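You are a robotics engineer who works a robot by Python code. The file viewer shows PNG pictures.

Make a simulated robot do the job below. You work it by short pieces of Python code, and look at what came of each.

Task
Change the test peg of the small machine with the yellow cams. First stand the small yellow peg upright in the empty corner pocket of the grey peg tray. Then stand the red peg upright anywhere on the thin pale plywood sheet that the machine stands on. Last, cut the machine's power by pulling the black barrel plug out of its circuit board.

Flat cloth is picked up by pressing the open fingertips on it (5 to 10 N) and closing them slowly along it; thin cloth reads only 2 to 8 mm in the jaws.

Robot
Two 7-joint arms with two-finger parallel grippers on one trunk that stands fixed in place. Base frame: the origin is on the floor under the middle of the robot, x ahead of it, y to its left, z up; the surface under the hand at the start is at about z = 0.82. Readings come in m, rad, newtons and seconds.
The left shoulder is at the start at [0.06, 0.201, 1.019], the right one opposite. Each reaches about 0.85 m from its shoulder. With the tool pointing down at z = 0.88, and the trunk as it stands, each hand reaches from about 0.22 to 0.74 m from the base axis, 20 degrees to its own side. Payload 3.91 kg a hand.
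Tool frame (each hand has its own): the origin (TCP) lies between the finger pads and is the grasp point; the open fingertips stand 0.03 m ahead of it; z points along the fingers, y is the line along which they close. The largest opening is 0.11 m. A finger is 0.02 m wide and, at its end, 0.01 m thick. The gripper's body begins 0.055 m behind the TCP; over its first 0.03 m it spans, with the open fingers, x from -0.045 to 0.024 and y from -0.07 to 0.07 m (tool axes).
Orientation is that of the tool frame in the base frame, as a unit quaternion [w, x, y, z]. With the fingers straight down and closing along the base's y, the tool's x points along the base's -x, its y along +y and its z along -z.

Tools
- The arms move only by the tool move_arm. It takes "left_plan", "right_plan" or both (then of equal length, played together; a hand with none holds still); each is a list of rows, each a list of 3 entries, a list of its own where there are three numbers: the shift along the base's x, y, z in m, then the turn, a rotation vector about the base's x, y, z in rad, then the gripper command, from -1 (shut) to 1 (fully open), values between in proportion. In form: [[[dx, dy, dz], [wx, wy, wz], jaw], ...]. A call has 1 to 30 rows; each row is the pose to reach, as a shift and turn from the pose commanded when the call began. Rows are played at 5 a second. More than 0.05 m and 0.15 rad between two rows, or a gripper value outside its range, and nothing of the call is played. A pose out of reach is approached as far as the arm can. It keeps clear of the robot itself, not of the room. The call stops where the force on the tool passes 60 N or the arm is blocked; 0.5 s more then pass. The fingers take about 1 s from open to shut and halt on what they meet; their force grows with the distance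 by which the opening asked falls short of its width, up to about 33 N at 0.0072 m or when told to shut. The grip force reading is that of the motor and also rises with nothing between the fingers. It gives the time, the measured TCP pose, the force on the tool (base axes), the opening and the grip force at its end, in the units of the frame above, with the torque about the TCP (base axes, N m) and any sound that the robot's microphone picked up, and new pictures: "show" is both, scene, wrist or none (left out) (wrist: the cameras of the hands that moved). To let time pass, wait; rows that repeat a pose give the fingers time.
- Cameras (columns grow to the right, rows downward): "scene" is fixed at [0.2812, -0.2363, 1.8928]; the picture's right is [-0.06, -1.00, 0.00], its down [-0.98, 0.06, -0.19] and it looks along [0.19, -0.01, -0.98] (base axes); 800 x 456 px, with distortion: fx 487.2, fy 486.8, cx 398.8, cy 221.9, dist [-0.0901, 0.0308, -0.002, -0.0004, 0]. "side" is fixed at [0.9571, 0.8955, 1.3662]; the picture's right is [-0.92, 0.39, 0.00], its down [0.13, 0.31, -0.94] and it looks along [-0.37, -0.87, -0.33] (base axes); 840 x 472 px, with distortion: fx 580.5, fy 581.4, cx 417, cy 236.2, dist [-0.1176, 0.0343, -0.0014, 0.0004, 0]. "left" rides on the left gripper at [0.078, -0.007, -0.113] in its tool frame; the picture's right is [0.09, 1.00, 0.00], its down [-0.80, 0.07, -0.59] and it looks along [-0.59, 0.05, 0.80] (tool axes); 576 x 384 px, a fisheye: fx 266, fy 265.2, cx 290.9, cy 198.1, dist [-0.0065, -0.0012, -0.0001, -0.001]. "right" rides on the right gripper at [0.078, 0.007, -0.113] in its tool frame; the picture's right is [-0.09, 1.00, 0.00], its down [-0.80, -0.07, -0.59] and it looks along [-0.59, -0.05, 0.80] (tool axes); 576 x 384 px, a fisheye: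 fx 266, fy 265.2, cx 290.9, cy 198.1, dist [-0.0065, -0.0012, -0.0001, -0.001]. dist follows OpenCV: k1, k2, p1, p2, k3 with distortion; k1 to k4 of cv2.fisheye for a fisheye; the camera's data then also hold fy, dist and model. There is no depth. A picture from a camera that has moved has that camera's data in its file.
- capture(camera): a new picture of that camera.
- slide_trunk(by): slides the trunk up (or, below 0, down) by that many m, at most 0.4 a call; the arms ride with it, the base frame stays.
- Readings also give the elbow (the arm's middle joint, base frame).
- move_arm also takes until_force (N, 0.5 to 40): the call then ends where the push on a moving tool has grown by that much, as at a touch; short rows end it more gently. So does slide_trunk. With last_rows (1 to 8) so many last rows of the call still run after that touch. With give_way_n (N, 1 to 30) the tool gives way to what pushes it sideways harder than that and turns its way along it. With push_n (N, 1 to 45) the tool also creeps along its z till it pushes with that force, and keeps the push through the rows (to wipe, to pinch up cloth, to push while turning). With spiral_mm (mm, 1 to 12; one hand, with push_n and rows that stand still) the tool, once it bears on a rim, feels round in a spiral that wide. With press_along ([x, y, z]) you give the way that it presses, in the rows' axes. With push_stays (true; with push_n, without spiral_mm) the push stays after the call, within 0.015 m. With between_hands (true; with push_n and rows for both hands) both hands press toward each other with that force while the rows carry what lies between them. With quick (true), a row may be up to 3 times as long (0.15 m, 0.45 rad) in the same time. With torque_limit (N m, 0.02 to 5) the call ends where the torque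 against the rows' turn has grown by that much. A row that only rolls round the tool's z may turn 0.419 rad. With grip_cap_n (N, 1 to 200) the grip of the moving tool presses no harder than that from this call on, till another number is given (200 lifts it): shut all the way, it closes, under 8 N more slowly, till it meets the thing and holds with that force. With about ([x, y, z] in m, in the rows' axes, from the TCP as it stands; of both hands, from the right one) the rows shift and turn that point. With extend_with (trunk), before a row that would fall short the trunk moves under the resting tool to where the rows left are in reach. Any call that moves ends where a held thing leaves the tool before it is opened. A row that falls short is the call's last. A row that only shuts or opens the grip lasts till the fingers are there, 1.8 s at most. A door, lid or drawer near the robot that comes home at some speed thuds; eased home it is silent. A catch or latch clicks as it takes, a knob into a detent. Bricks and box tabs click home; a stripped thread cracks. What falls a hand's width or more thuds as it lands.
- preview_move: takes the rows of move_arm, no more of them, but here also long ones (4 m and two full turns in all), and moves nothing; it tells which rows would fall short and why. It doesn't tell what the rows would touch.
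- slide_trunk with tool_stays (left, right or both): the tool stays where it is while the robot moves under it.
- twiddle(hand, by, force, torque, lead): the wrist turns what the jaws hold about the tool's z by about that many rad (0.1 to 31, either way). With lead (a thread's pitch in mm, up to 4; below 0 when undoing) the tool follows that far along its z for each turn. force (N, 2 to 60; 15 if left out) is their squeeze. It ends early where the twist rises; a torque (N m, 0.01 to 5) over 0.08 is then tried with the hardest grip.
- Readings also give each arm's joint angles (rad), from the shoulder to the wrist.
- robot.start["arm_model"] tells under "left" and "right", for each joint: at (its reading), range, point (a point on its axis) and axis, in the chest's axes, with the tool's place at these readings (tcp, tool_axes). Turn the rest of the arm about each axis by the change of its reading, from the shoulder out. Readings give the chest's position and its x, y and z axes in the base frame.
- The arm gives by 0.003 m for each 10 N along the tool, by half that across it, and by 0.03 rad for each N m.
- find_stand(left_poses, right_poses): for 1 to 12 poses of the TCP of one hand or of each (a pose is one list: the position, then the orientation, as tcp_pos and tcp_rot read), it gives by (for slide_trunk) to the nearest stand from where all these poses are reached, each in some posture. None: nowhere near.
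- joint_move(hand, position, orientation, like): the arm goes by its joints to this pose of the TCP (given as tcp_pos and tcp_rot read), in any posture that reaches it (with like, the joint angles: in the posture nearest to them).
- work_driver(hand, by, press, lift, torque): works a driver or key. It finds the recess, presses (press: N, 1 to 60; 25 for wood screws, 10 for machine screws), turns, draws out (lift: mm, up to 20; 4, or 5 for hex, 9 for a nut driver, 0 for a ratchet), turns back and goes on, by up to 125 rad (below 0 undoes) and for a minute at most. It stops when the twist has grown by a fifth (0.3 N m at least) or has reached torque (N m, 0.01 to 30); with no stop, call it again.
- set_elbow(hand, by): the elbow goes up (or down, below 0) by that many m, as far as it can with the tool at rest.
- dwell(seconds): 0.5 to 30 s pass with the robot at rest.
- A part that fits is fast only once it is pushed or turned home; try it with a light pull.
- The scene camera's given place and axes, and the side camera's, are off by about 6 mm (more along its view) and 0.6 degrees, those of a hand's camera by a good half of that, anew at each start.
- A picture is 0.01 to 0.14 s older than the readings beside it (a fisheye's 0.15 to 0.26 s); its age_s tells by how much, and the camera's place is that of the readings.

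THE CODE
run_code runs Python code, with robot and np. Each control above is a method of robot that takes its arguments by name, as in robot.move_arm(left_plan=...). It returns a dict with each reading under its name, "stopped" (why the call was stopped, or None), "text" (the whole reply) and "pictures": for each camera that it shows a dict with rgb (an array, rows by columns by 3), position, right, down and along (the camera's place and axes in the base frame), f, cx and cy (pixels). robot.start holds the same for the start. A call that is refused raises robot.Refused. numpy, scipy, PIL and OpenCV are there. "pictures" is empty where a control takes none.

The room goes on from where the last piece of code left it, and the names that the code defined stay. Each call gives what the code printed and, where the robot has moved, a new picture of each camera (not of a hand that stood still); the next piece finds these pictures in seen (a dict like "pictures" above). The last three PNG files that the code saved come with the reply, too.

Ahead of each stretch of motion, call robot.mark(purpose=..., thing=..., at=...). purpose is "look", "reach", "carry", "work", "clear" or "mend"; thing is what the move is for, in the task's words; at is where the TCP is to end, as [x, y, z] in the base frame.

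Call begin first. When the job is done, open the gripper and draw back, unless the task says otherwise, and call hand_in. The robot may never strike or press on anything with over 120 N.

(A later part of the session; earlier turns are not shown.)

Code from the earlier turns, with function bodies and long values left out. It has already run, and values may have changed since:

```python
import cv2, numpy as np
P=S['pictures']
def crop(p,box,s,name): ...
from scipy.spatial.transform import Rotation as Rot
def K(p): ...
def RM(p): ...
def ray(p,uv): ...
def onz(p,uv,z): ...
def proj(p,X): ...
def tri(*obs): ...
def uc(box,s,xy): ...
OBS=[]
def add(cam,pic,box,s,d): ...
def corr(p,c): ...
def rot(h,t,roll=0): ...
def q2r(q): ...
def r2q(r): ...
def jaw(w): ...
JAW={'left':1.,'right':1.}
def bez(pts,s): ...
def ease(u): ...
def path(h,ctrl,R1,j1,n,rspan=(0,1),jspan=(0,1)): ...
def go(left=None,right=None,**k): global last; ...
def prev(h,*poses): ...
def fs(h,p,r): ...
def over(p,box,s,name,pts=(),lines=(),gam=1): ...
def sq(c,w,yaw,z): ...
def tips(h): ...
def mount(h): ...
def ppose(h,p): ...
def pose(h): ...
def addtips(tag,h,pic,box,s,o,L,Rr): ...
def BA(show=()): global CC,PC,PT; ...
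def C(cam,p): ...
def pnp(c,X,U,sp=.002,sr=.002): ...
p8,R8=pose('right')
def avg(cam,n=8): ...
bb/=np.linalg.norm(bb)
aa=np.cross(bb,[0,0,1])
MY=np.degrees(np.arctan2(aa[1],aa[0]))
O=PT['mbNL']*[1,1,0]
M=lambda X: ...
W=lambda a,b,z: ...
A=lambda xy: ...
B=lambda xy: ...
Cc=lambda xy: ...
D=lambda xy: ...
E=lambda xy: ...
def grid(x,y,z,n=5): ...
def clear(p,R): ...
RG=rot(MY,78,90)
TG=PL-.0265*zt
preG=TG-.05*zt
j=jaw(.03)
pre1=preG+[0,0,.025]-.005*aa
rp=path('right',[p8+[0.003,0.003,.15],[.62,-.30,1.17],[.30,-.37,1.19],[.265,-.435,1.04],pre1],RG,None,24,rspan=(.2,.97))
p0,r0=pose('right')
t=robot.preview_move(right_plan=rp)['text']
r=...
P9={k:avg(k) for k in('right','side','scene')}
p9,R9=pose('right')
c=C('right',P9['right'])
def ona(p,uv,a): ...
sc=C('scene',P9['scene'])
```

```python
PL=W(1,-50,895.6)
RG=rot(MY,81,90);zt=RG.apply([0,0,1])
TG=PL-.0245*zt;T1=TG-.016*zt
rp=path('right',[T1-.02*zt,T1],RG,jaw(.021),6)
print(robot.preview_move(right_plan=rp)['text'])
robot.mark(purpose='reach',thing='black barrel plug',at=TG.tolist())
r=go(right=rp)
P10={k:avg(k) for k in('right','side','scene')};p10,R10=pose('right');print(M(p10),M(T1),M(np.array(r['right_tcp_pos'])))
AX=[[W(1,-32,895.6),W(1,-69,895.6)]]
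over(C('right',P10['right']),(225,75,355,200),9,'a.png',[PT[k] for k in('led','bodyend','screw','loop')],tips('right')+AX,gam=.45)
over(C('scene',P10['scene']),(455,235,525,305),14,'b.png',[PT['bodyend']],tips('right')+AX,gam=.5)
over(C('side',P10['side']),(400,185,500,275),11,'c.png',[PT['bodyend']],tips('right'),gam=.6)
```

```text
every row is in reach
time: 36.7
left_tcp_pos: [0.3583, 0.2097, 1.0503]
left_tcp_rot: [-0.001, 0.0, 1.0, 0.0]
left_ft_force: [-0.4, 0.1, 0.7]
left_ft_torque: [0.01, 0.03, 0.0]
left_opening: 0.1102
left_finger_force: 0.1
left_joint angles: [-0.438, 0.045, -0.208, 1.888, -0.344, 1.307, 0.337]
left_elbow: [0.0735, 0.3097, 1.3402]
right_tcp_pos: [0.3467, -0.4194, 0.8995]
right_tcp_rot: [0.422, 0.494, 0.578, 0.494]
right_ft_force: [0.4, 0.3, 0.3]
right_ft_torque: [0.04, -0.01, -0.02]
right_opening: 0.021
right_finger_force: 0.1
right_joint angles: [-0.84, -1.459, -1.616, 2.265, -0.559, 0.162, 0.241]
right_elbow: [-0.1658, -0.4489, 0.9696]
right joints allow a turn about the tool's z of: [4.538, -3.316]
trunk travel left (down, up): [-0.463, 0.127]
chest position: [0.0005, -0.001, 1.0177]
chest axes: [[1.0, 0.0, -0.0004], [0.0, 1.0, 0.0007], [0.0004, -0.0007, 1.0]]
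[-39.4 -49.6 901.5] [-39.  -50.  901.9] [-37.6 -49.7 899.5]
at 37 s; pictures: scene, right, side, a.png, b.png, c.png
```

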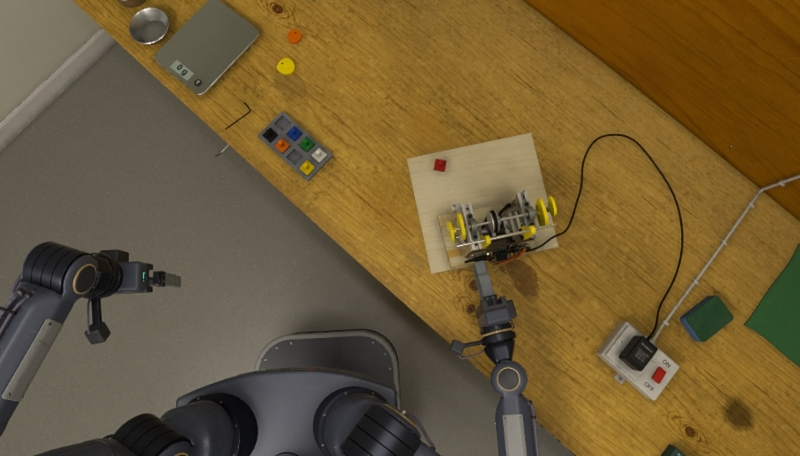

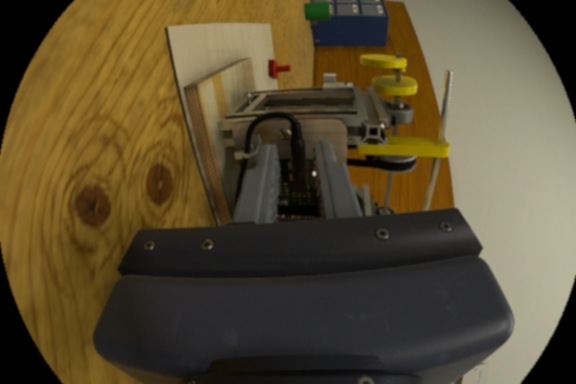

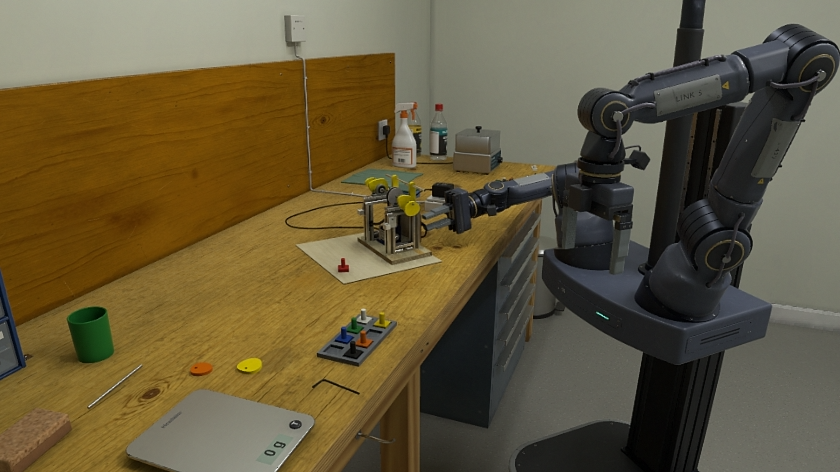

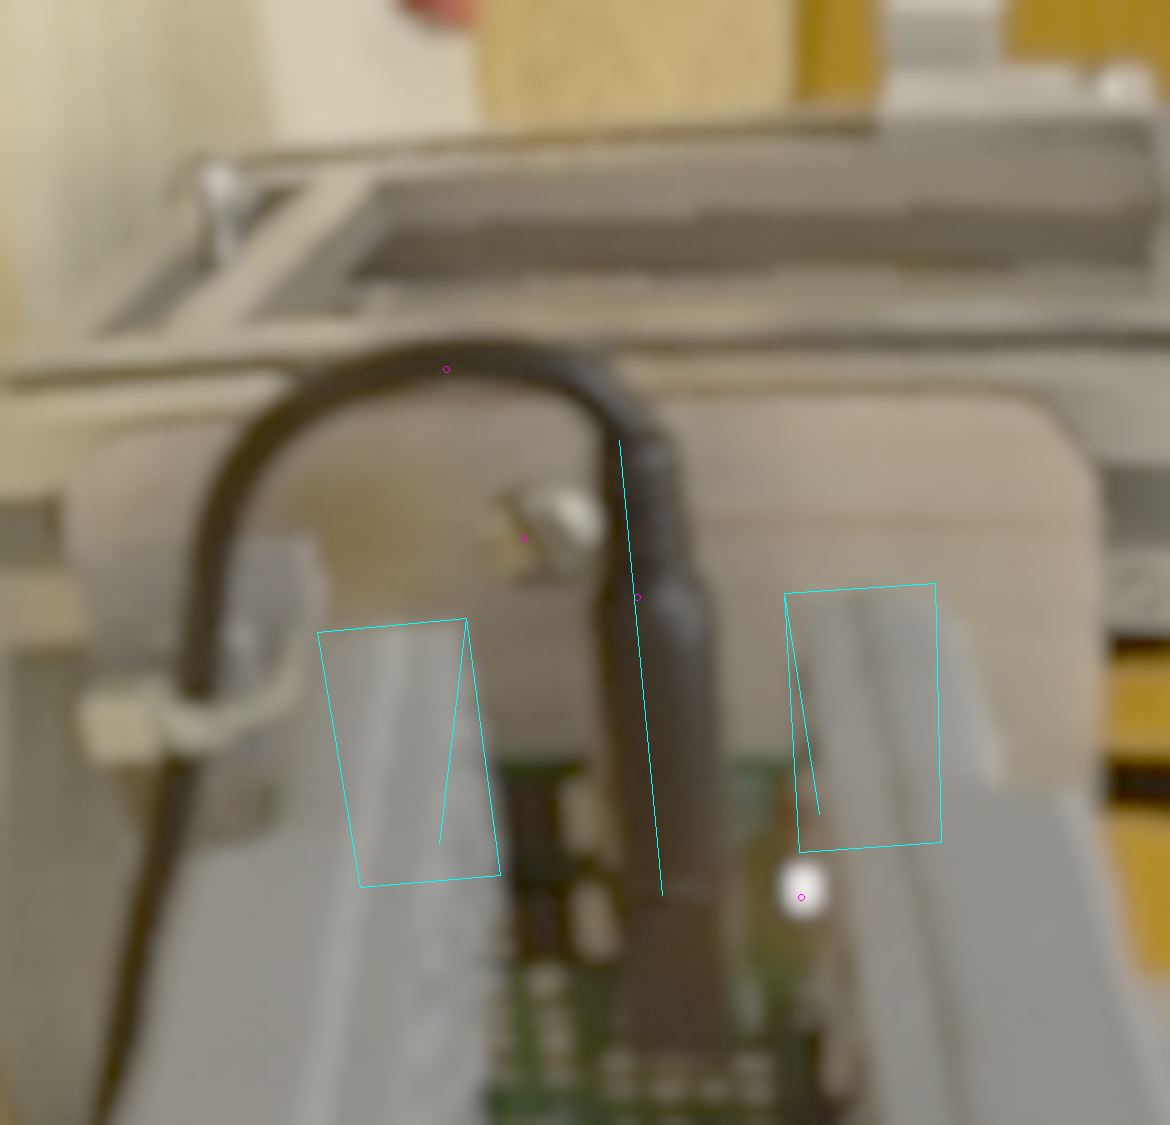

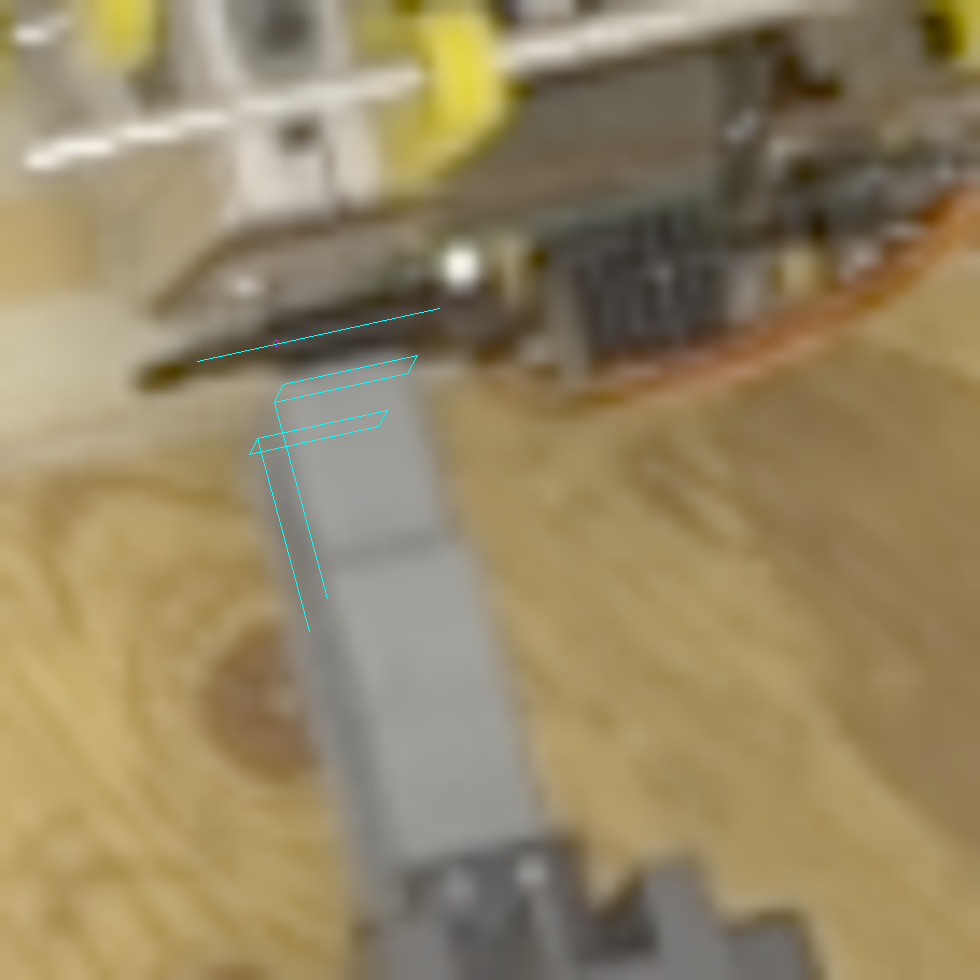

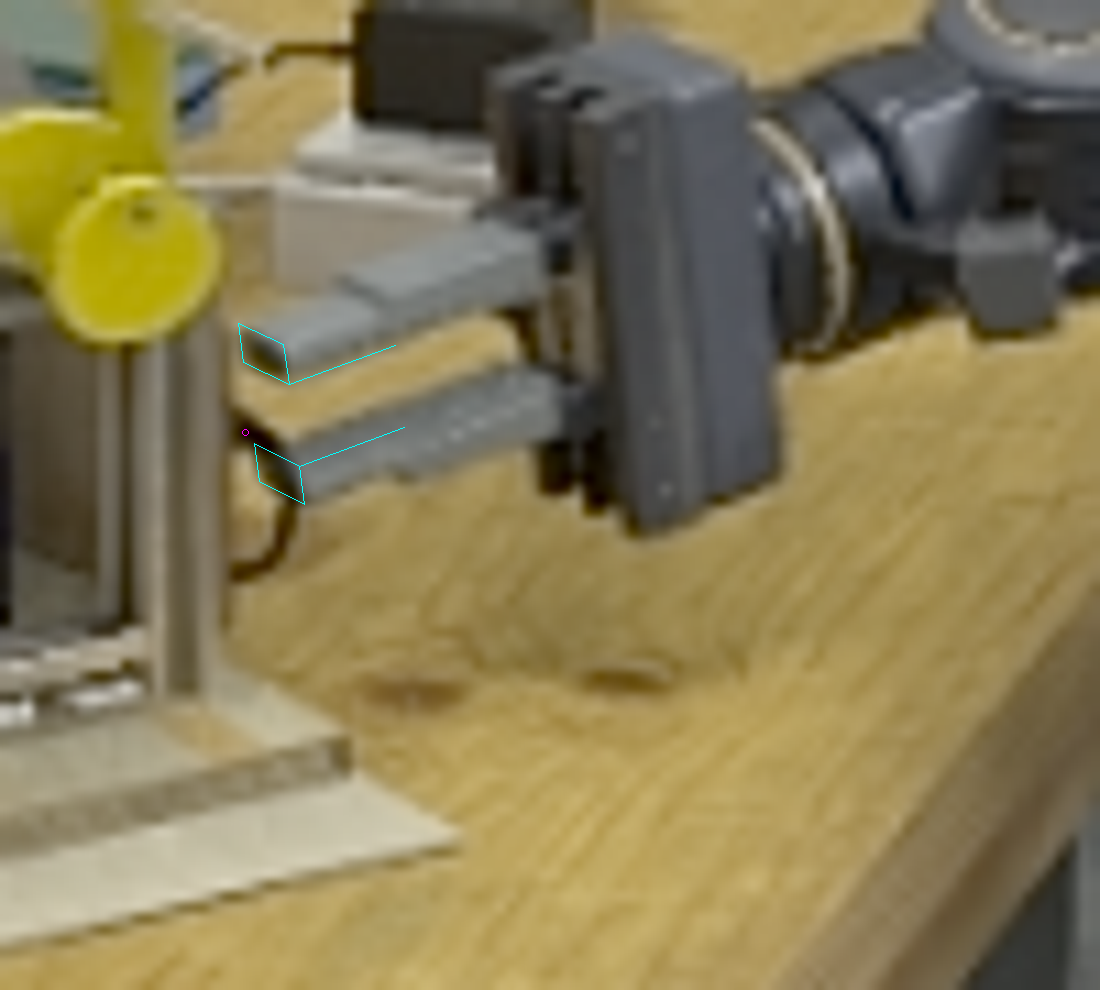

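```python
d=.016*zt+np.array([0,0,.0014])+.0003*bb
rp=[[(.016*zt*a+(d-.016*zt)*min(1,2*a)).tolist(),[0,0,0],JAW['right']] for a in(.28,.56,.82,1)]
r=go(right=rp,until_force=4)
if r['stopped'] is None:
    r=go(right=[[[0,0,0],[0,0,0],-1.]],grip_cap_n=200)
P11={k:avg(k) for k in('right','side','scene')};p11,R11=pose('right');print(M(p11),M(TG),M(np.array(r['right_tcp_pos'])))
over(C('right',P11['right']),(225,85,355,210),9,'a.png',[PT[k] for k in('led','bodyend','screw','loop')],tips('right')+AX,gam=.45)
over(C('scene',P11['scene']),(455,235,525,305),14,'b.png',[PT['bodyend']],tips('right')+AX,gam=.5)
```

```text
time: 37.9
left_tcp_pos: [0.3584, 0.2097, 1.0505]
left_tcp_rot: [-0.001, 0.0, 1.0, 0.0]
left_ft_force: [0.5, 0.3, -0.3]
left_ft_torque: [-0.03, -0.03, 0.01]
left_opening: 0.1102
left_finger_force: 0.0
left_joint angles: [-0.438, 0.045, -0.208, 1.888, -0.344, 1.309, 0.337]
left_elbow: [0.0735, 0.3097, 1.3402]
right_tcp_pos: [0.361, -0.4181, 0.8995]
right_tcp_rot: [0.422, 0.494, 0.578, 0.494]
right_ft_force: [-0.6, -0.6, 0.6]
right_ft_torque: [-0.02, 0.0, -0.01]
right_opening: 0.021
right_finger_force: 0.1
right_joint angles: [-0.897, -1.438, -1.637, 2.253, -0.557, 0.11, 0.25]
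right_elbow: [-0.1487, -0.4605, 0.9717]
right joints allow a turn about the tool's z of: [4.538, -3.491]
trunk travel left (down, up): [-0.463, 0.127]
chest position: [0.0006, -0.001, 1.0178]
chest axes: [[1.0, 0.0, -0.0005], [0.0, 1.0, 0.0007], [0.0005, -0.0007, 1.0]]
time: 38.7
left_tcp_pos: [0.3582, 0.2097, 1.0506]
left_tcp_rot: [-0.001, 0.0, 1.0, 0.0]
left_ft_force: [0.2, -0.5, -0.4]
left_mean force: [-0.09, -0.21, 0.16]
left_ft_torque: [0.02, -0.01, -0.01]
left_opening: 0.1102
left_finger_force: 0.2
left_joint angles: [-0.438, 0.045, -0.208, 1.888, -0.344, 1.309, 0.337]
left_elbow: [0.0735, 0.3097, 1.3402]
right_tcp_pos: [0.3598, -0.4186, 0.8988]
right_tcp_rot: [0.423, 0.495, 0.576, 0.494]
right_ft_force: [0.4, -1.2, 1.9]
right_mean force: [-0.19, -0.19, 0.92]
right_ft_torque: [0.0, -0.04, -0.03]
right_opening: 0.0089
right_finger_force: 32.9
right_joint angles: [-0.895, -1.44, -1.635, 2.253, -0.557, 0.112, 0.25]
right_elbow: [-0.1504, -0.4618, 0.9708]
right joints allow a turn about the tool's z of: [4.538, -3.491]
trunk travel left (down, up): [-0.463, 0.127]
chest position: [0.0004, -0.001, 1.0178]
chest axes: [[1.0, -0.0001, -0.0003], [0.0001, 1.0, 0.0007], [0.0003, -0.0007, 1.0]]
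[-22.9 -50.  900.1] [-23.2 -50.  899.4] [-24.5 -50.9 898.8]
at 39 s; pictures: scene, right, side, a.png, b.png
```

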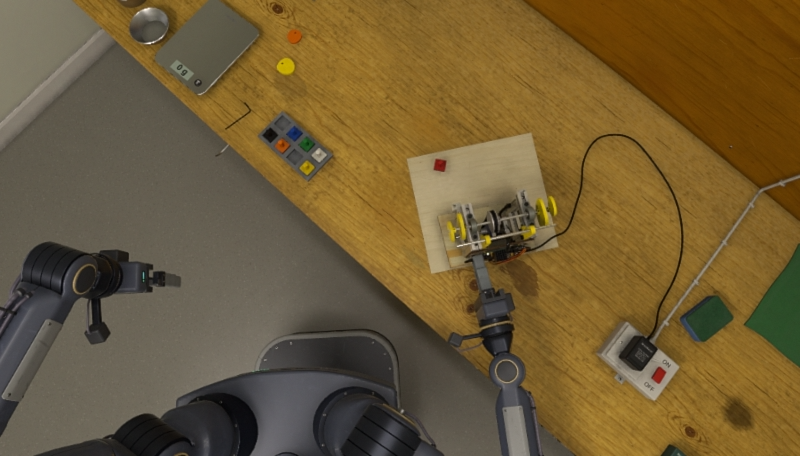

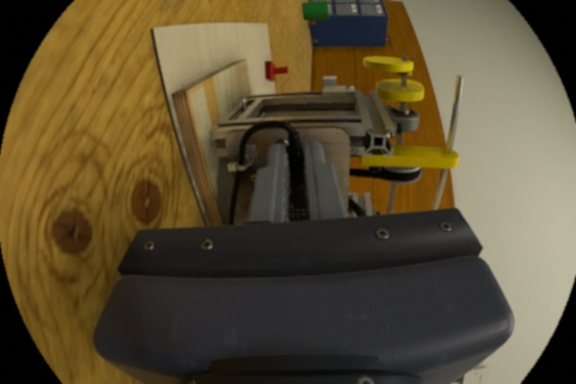

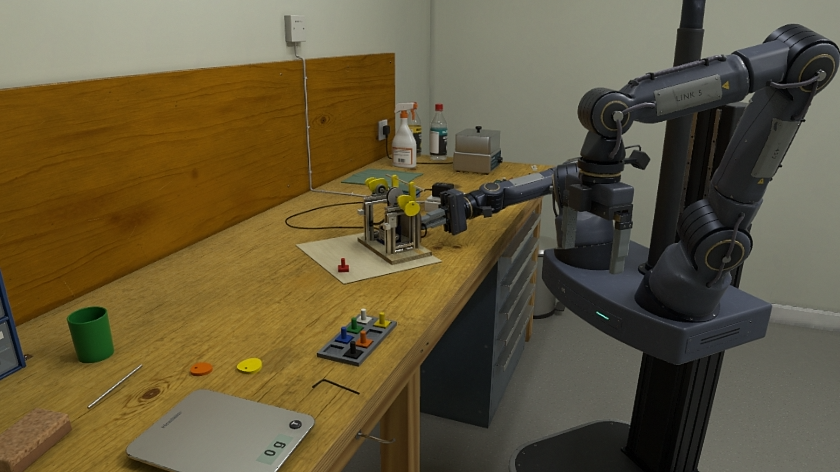

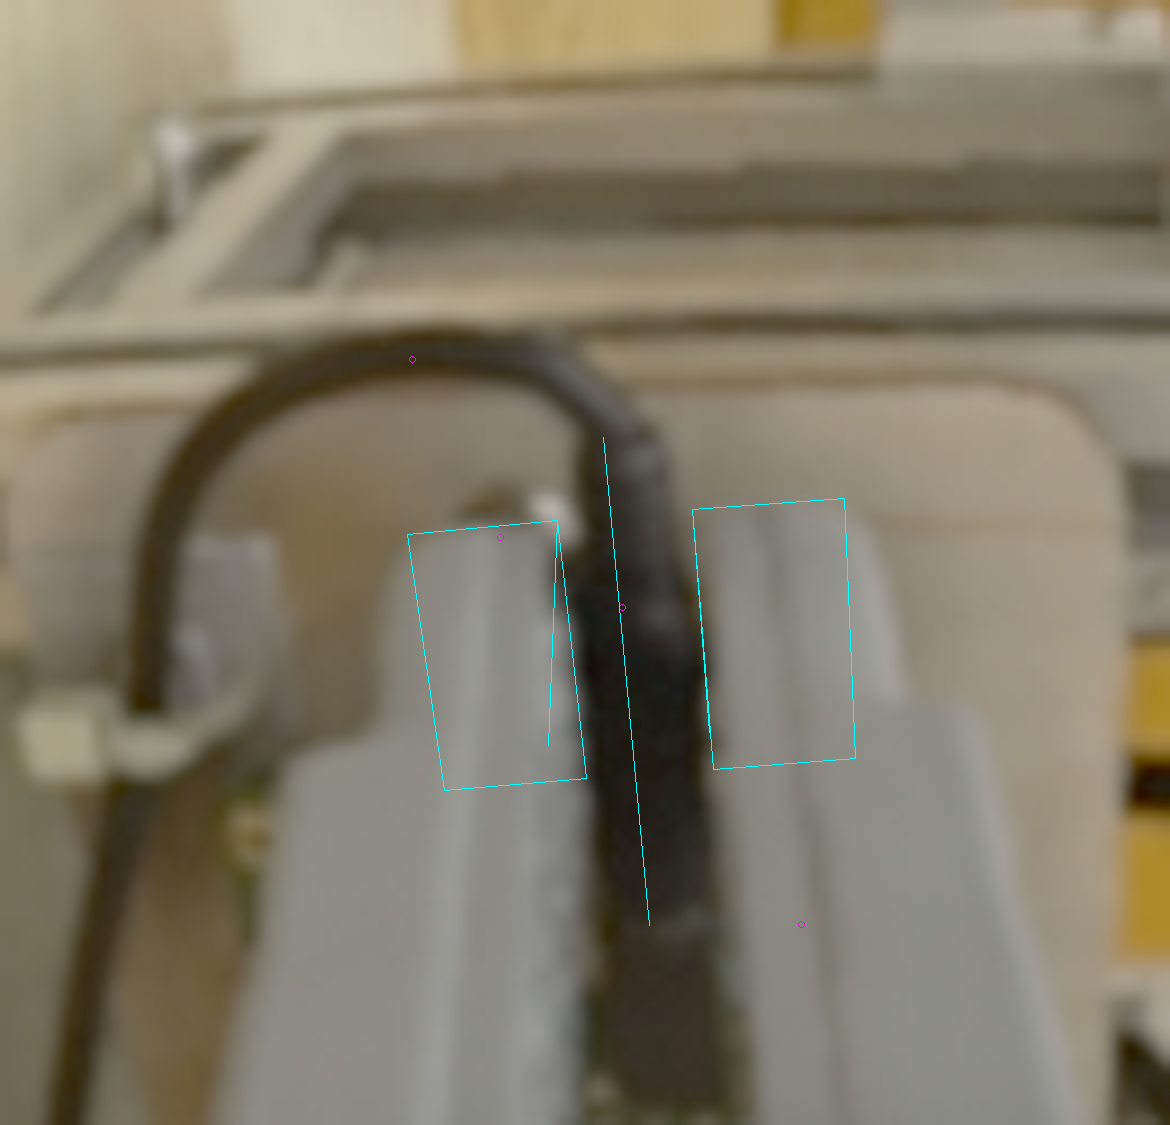

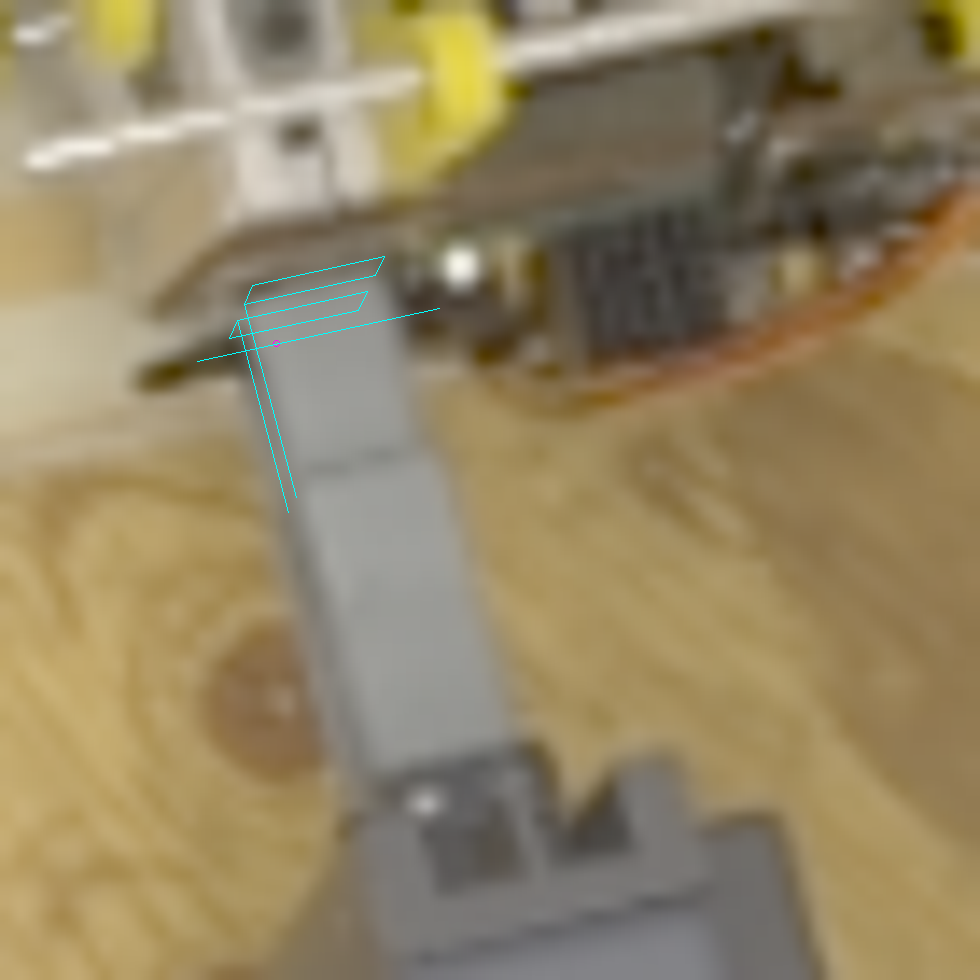

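```python
robot.mark(purpose='work',thing='black barrel plug',at=(p11+.018*bb).tolist())
rp=[[(bb*s/1e3).tolist(),[0,0,0],-1.] for s in(1,2.3,3.8,5.5,7.5,9.5,11.5,13.8,16,18)]
r=go(right=rp,until_force=22)
P12={k:avg(k) for k in('right','side','scene')};p12,R12=pose('right');print(M(p12),M(np.array(r['right_tcp_pos'])))
over(C('right',P12['right']),(225,100,355,225),9,'a.png',[PT[k] for k in('led','bodyend','screw','loop')],gam=.45)
over(C('scene',P12['scene']),(425,185,565,295),8,'b.png',[PT[k] for k in('led','mbNL','rodL','rodR','C','D')],gam=.5)
```

```text
time: 41.0
left_tcp_pos: [0.3582, 0.2098, 1.0512]
left_tcp_rot: [-0.001, 0.0, 1.0, 0.0]
left_ft_force: [1.4, -0.2, 0.0]
left_ft_torque: [0.03, 0.0, 0.0]
left_opening: 0.1102
left_finger_force: 0.0
left_joint angles: [-0.438, 0.045, -0.208, 1.888, -0.344, 1.309, 0.337]
left_elbow: [0.0735, 0.3097, 1.3402]
right_tcp_pos: [0.3581, -0.4032, 0.897]
right_tcp_rot: [0.425, 0.497, 0.578, 0.489]
right_ft_force: [1.8, -5.7, -0.1]
right_ft_torque: [-0.16, 0.05, -0.14]
right_opening: 0.0089
right_finger_force: 33.3
right_joint angles: [-0.894, -1.415, -1.669, 2.309, -0.562, 0.04, 0.246]
right_elbow: [-0.149, -0.4633, 0.9803]
right joints allow a turn about the tool's z of: [4.712, -3.84]
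trunk travel left (down, up): [-0.463, 0.127]
chest position: [0.0002, -0.001, 1.0186]
chest axes: [[1.0, -0.0001, -0.0007], [0.0001, 1.0, 0.0013], [0.0007, -0.0013, 1.0]]
heard: pop
[-23.2 -34.5 898. ] [-23.8 -35.5 897. ]
at 41 s; pictures: scene, right, side, a.png, b.png
```

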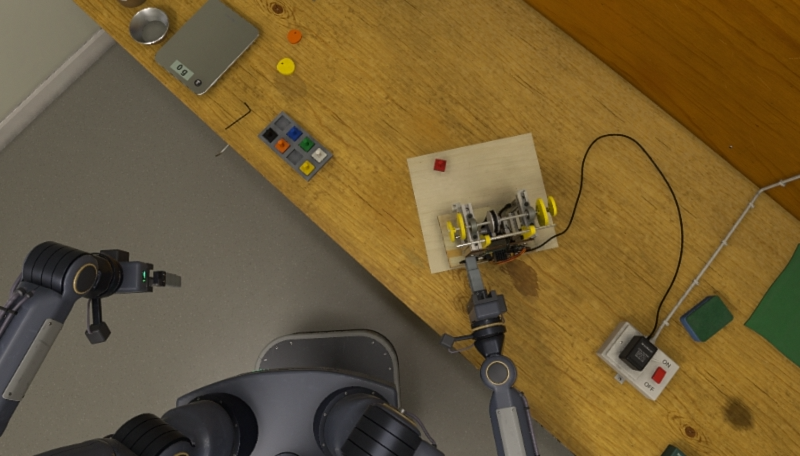

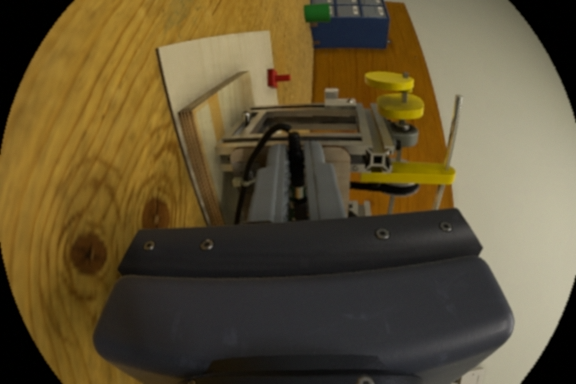

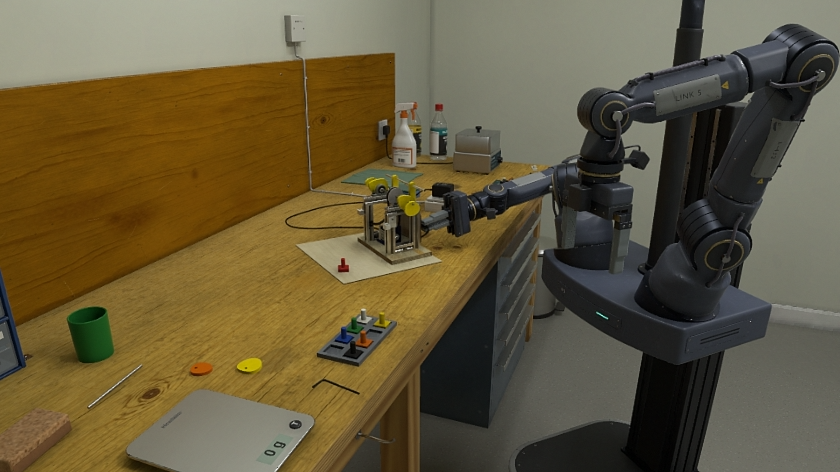

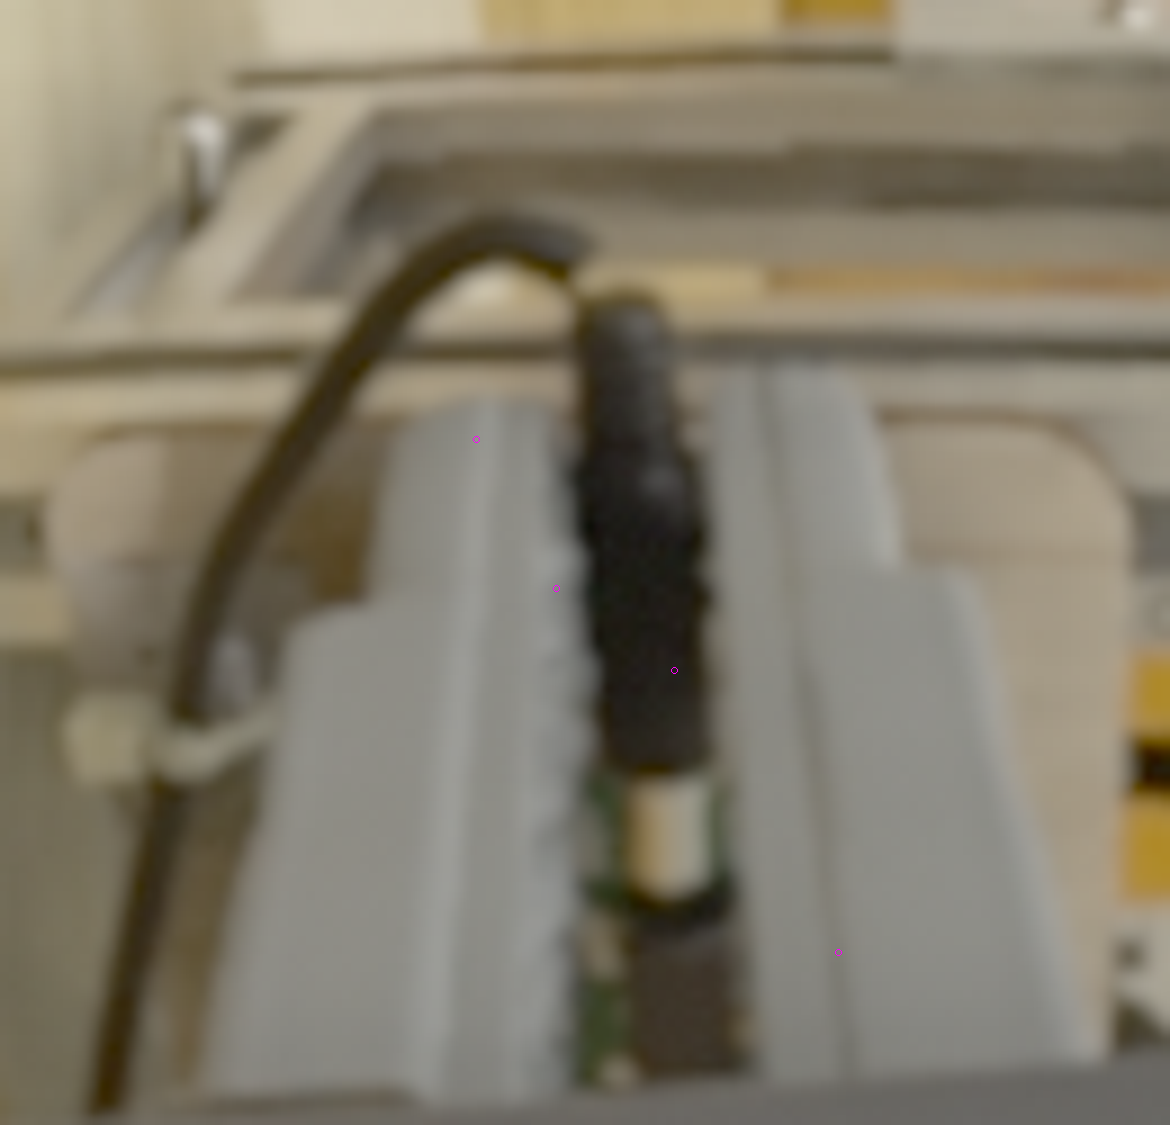

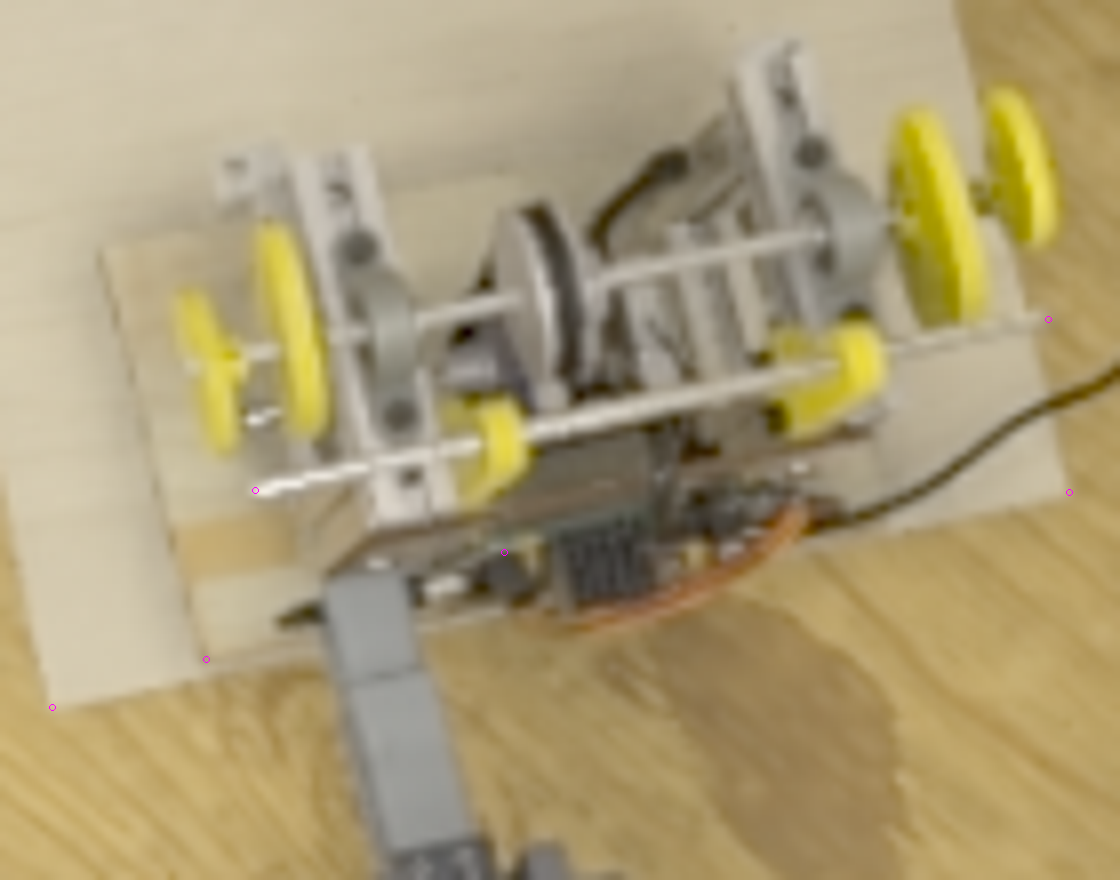

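```python
pl0=p12+.0245*R12.apply([0,0,1]);print(M(pl0))
pl1=pl0-.018*aa-.004*bb+[0,0,-.019]
rp=[];n=7
for i in range(1,n+1):
    s=ease(i/n);w=bb*np.radians(13)*s;Ri=Rot.from_rotvec(w)*R12
    q=bez([pl0,pl0-.012*aa-.002*bb+[0,0,-.006],pl1],s)
    rp.append([(q-.0245*Ri.apply([0,0,1])-p12).tolist(),w.tolist(),-1.])
print(Ri.apply([0,0,1]),clear(p12+rp[-1][0],Ri))
t=robot.preview_move(right_plan=rp)['text'];print(t)
assert t.startswith('every') and Ri.apply([0,0,1])[2]<-.3
robot.mark(purpose='carry',thing='black barrel plug',at=(p12+rp[-1][0]).tolist())
r=go(right=rp,until_force=10)
P13={k:avg(k) for k in('right','side','scene')};p13,R13=pose('right');print(M(p13+.0245*R13.apply([0,0,1])))
over(C('right',P13['right']),(225,85,365,225),8,'a.png',[PT[k] for k in('led','bodyend','screw','loop')],gam=.45)
over(C('scene',P13['scene']),(440,230,530,300),12,'b.png',gam=.5)
```

```text
[  1.  -34.8 894.1]
[ 0.9158  0.1331 -0.379 ] (np.float64(0.0), np.float64(0.018429341299542767))
every row is in reach
time: 42.8
left_tcp_pos: [0.3587, 0.2117, 1.0508]
left_tcp_rot: [-0.001, 0.0, 1.0, 0.0]
left_ft_force: [0.0, -0.4, -0.4]
left_ft_torque: [0.02, -0.03, -0.02]
left_opening: 0.1102
left_finger_force: 0.2
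left_joint angles: [-0.438, 0.045, -0.206, 1.888, -0.344, 1.307, 0.339]
left_elbow: [0.0735, 0.3097, 1.3402]
right_tcp_pos: [0.3425, -0.4071, 0.8866]
right_tcp_rot: [0.366, 0.537, 0.629, 0.426]
right_ft_force: [0.9, -0.3, 0.0]
right_ft_torque: [0.0, -0.03, -0.03]
right_opening: 0.0089
right_finger_force: 32.8
right_joint angles: [-0.874, -1.129, -1.695, 2.327, -0.476, 0.031, 0.34]
right_elbow: [-0.1373, -0.4733, 1.0716]
right joints allow a turn about the tool's z of: [5.934, -4.189]
trunk travel left (down, up): [-0.463, 0.127]
chest position: [0.0005, -0.0003, 1.0192]
chest axes: [[1.0, 0.0, -0.0005], [0.0, 1.0, 0.0007], [0.0005, -0.0007, 1.0]]
[-18.2 -36.  877.6]
at 43 s; pictures: scene, right, side, a.png, b.png
```

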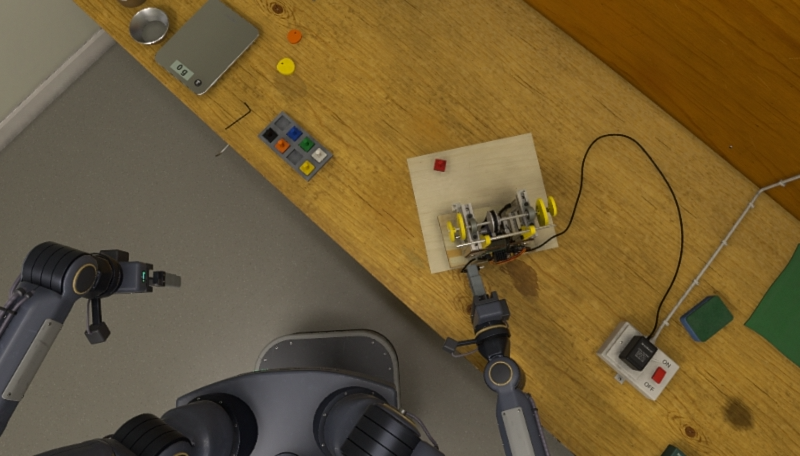

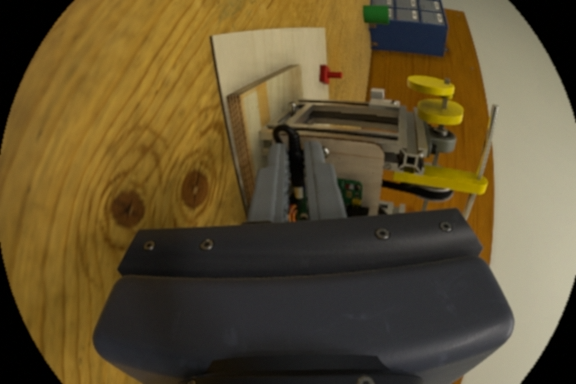

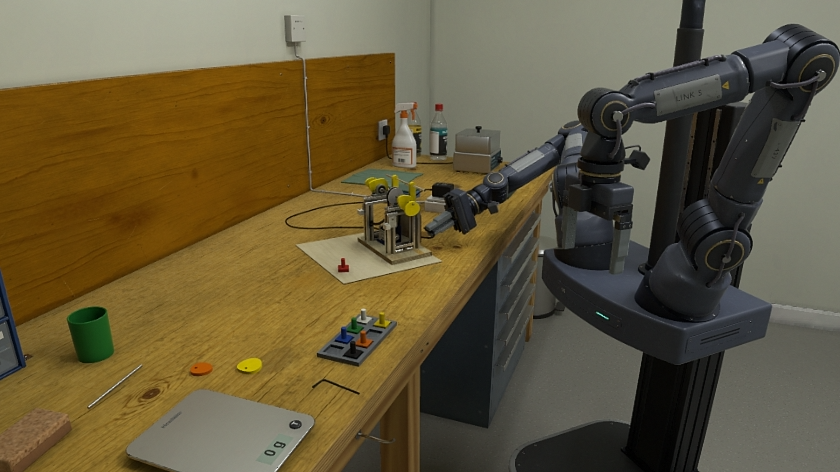

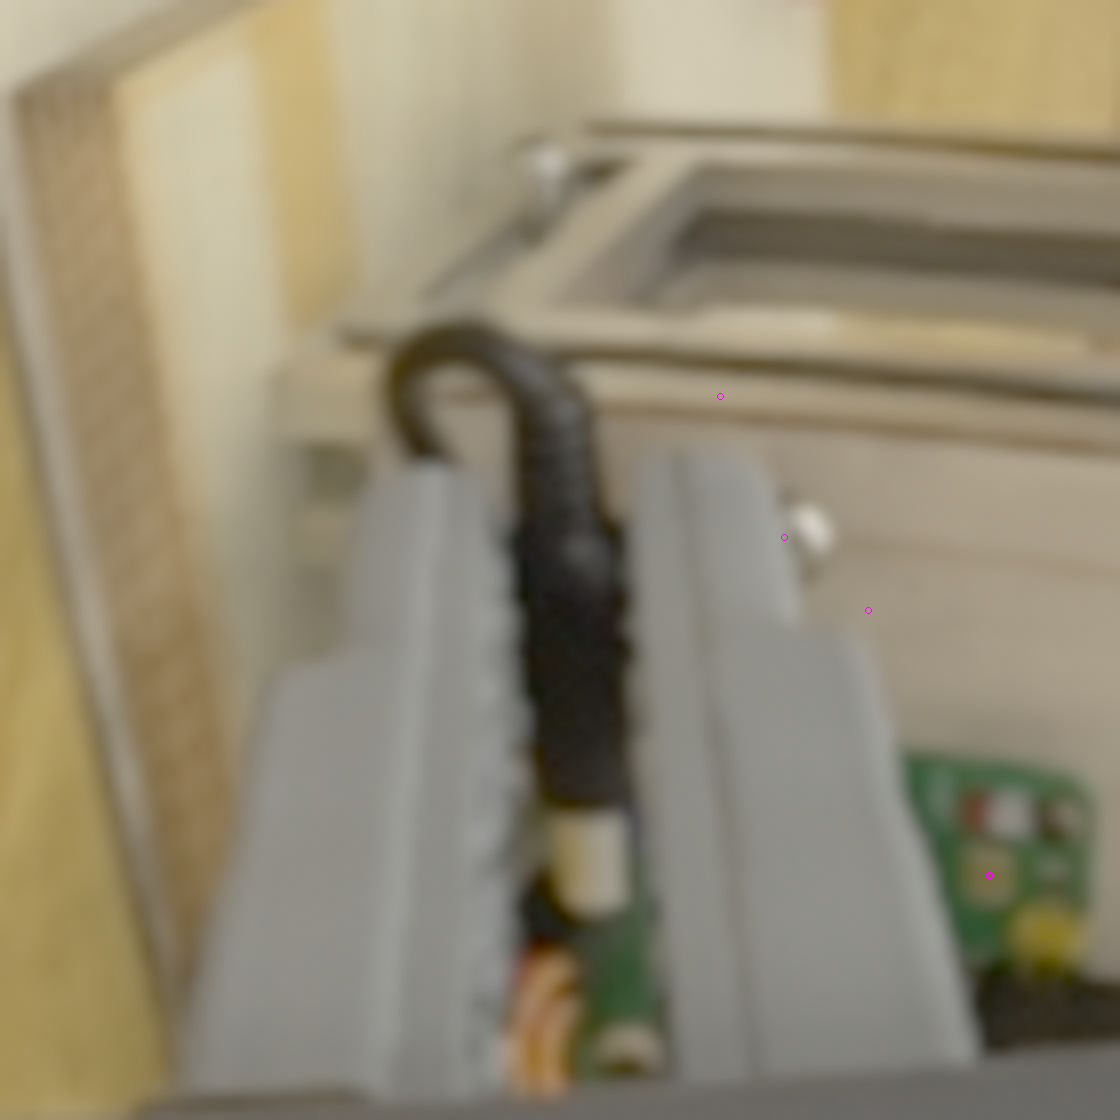

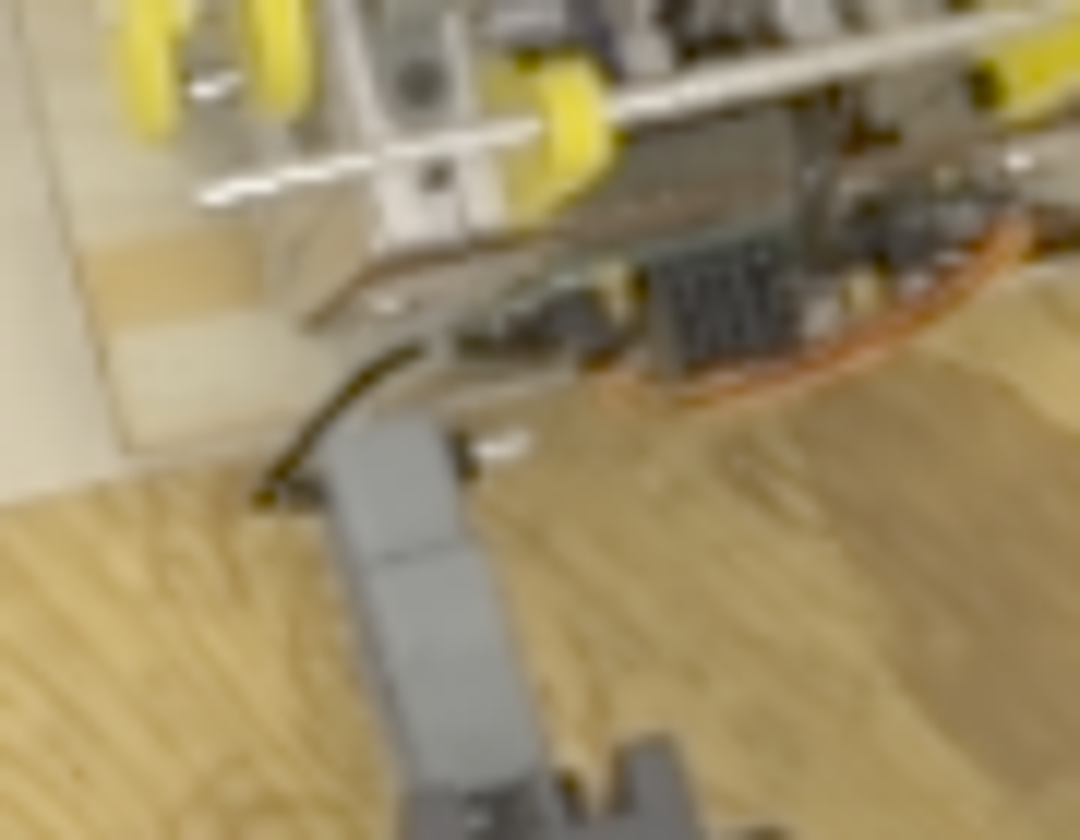

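```python
z13=R13.apply([0,0,1]);E=p13-.07*z13+[0,0,.025]
robot.mark(purpose='clear',thing='black barrel plug',at=E.tolist())
JAW['right']=jaw(.022)
rp=[[[0,0,0],[0,0,0],jaw(.022)]]+path('right',[p13-.04*z13,E],None,jaw(.06),9,jspan=(.4,1))
t=robot.preview_move(right_plan=rp)['text'];print(t)
r=go(right=rp)
P14={k:avg(k) for k in('right','side','scene')}
over(C('right',P14['right']),(200,30,380,200),6,'a.png',gam=.5)
over(C('scene',P14['scene']),(440,230,530,300),12,'b.png',gam=.5)
over(C('side',P14['side']),(290,165,500,375),5,'c.png',gam=.8)
```

```text
every row is in reach
time: 45.9
left_tcp_pos: [0.3583, 0.2119, 1.051]
left_tcp_rot: [-0.001, 0.0, 1.0, 0.0]
left_ft_force: [0.0, 0.7, -0.5]
left_ft_torque: [-0.03, 0.01, -0.01]
left_opening: 0.1102
left_finger_force: 0.0
left_joint angles: [-0.438, 0.045, -0.206, 1.888, -0.344, 1.309, 0.337]
left_elbow: [0.0735, 0.3097, 1.3402]
right_tcp_pos: [0.2789, -0.4159, 0.9368]
right_tcp_rot: [0.363, 0.539, 0.629, 0.425]
right_ft_force: [0.5, -0.1, 0.2]
right_ft_torque: [-0.03, -0.01, -0.02]
right_opening: 0.06
right_finger_force: 0.0
right_joint angles: [-0.525, -1.157, -1.398, 2.372, -0.394, 0.333, 0.354]
right_elbow: [-0.2058, -0.3949, 1.0908]
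right joints allow a turn about the tool's z of: [4.189, -3.84]
trunk travel left (down, up): [-0.463, 0.127]
chest position: [0.0002, -0.0003, 1.0192]
chest axes: [[1.0, 0.0, -0.0002], [0.0, 1.0, 0.0005], [0.0002, -0.0005, 1.0]]
at 46 s; pictures: scene, right, side, a.png, b.png, c.png
```

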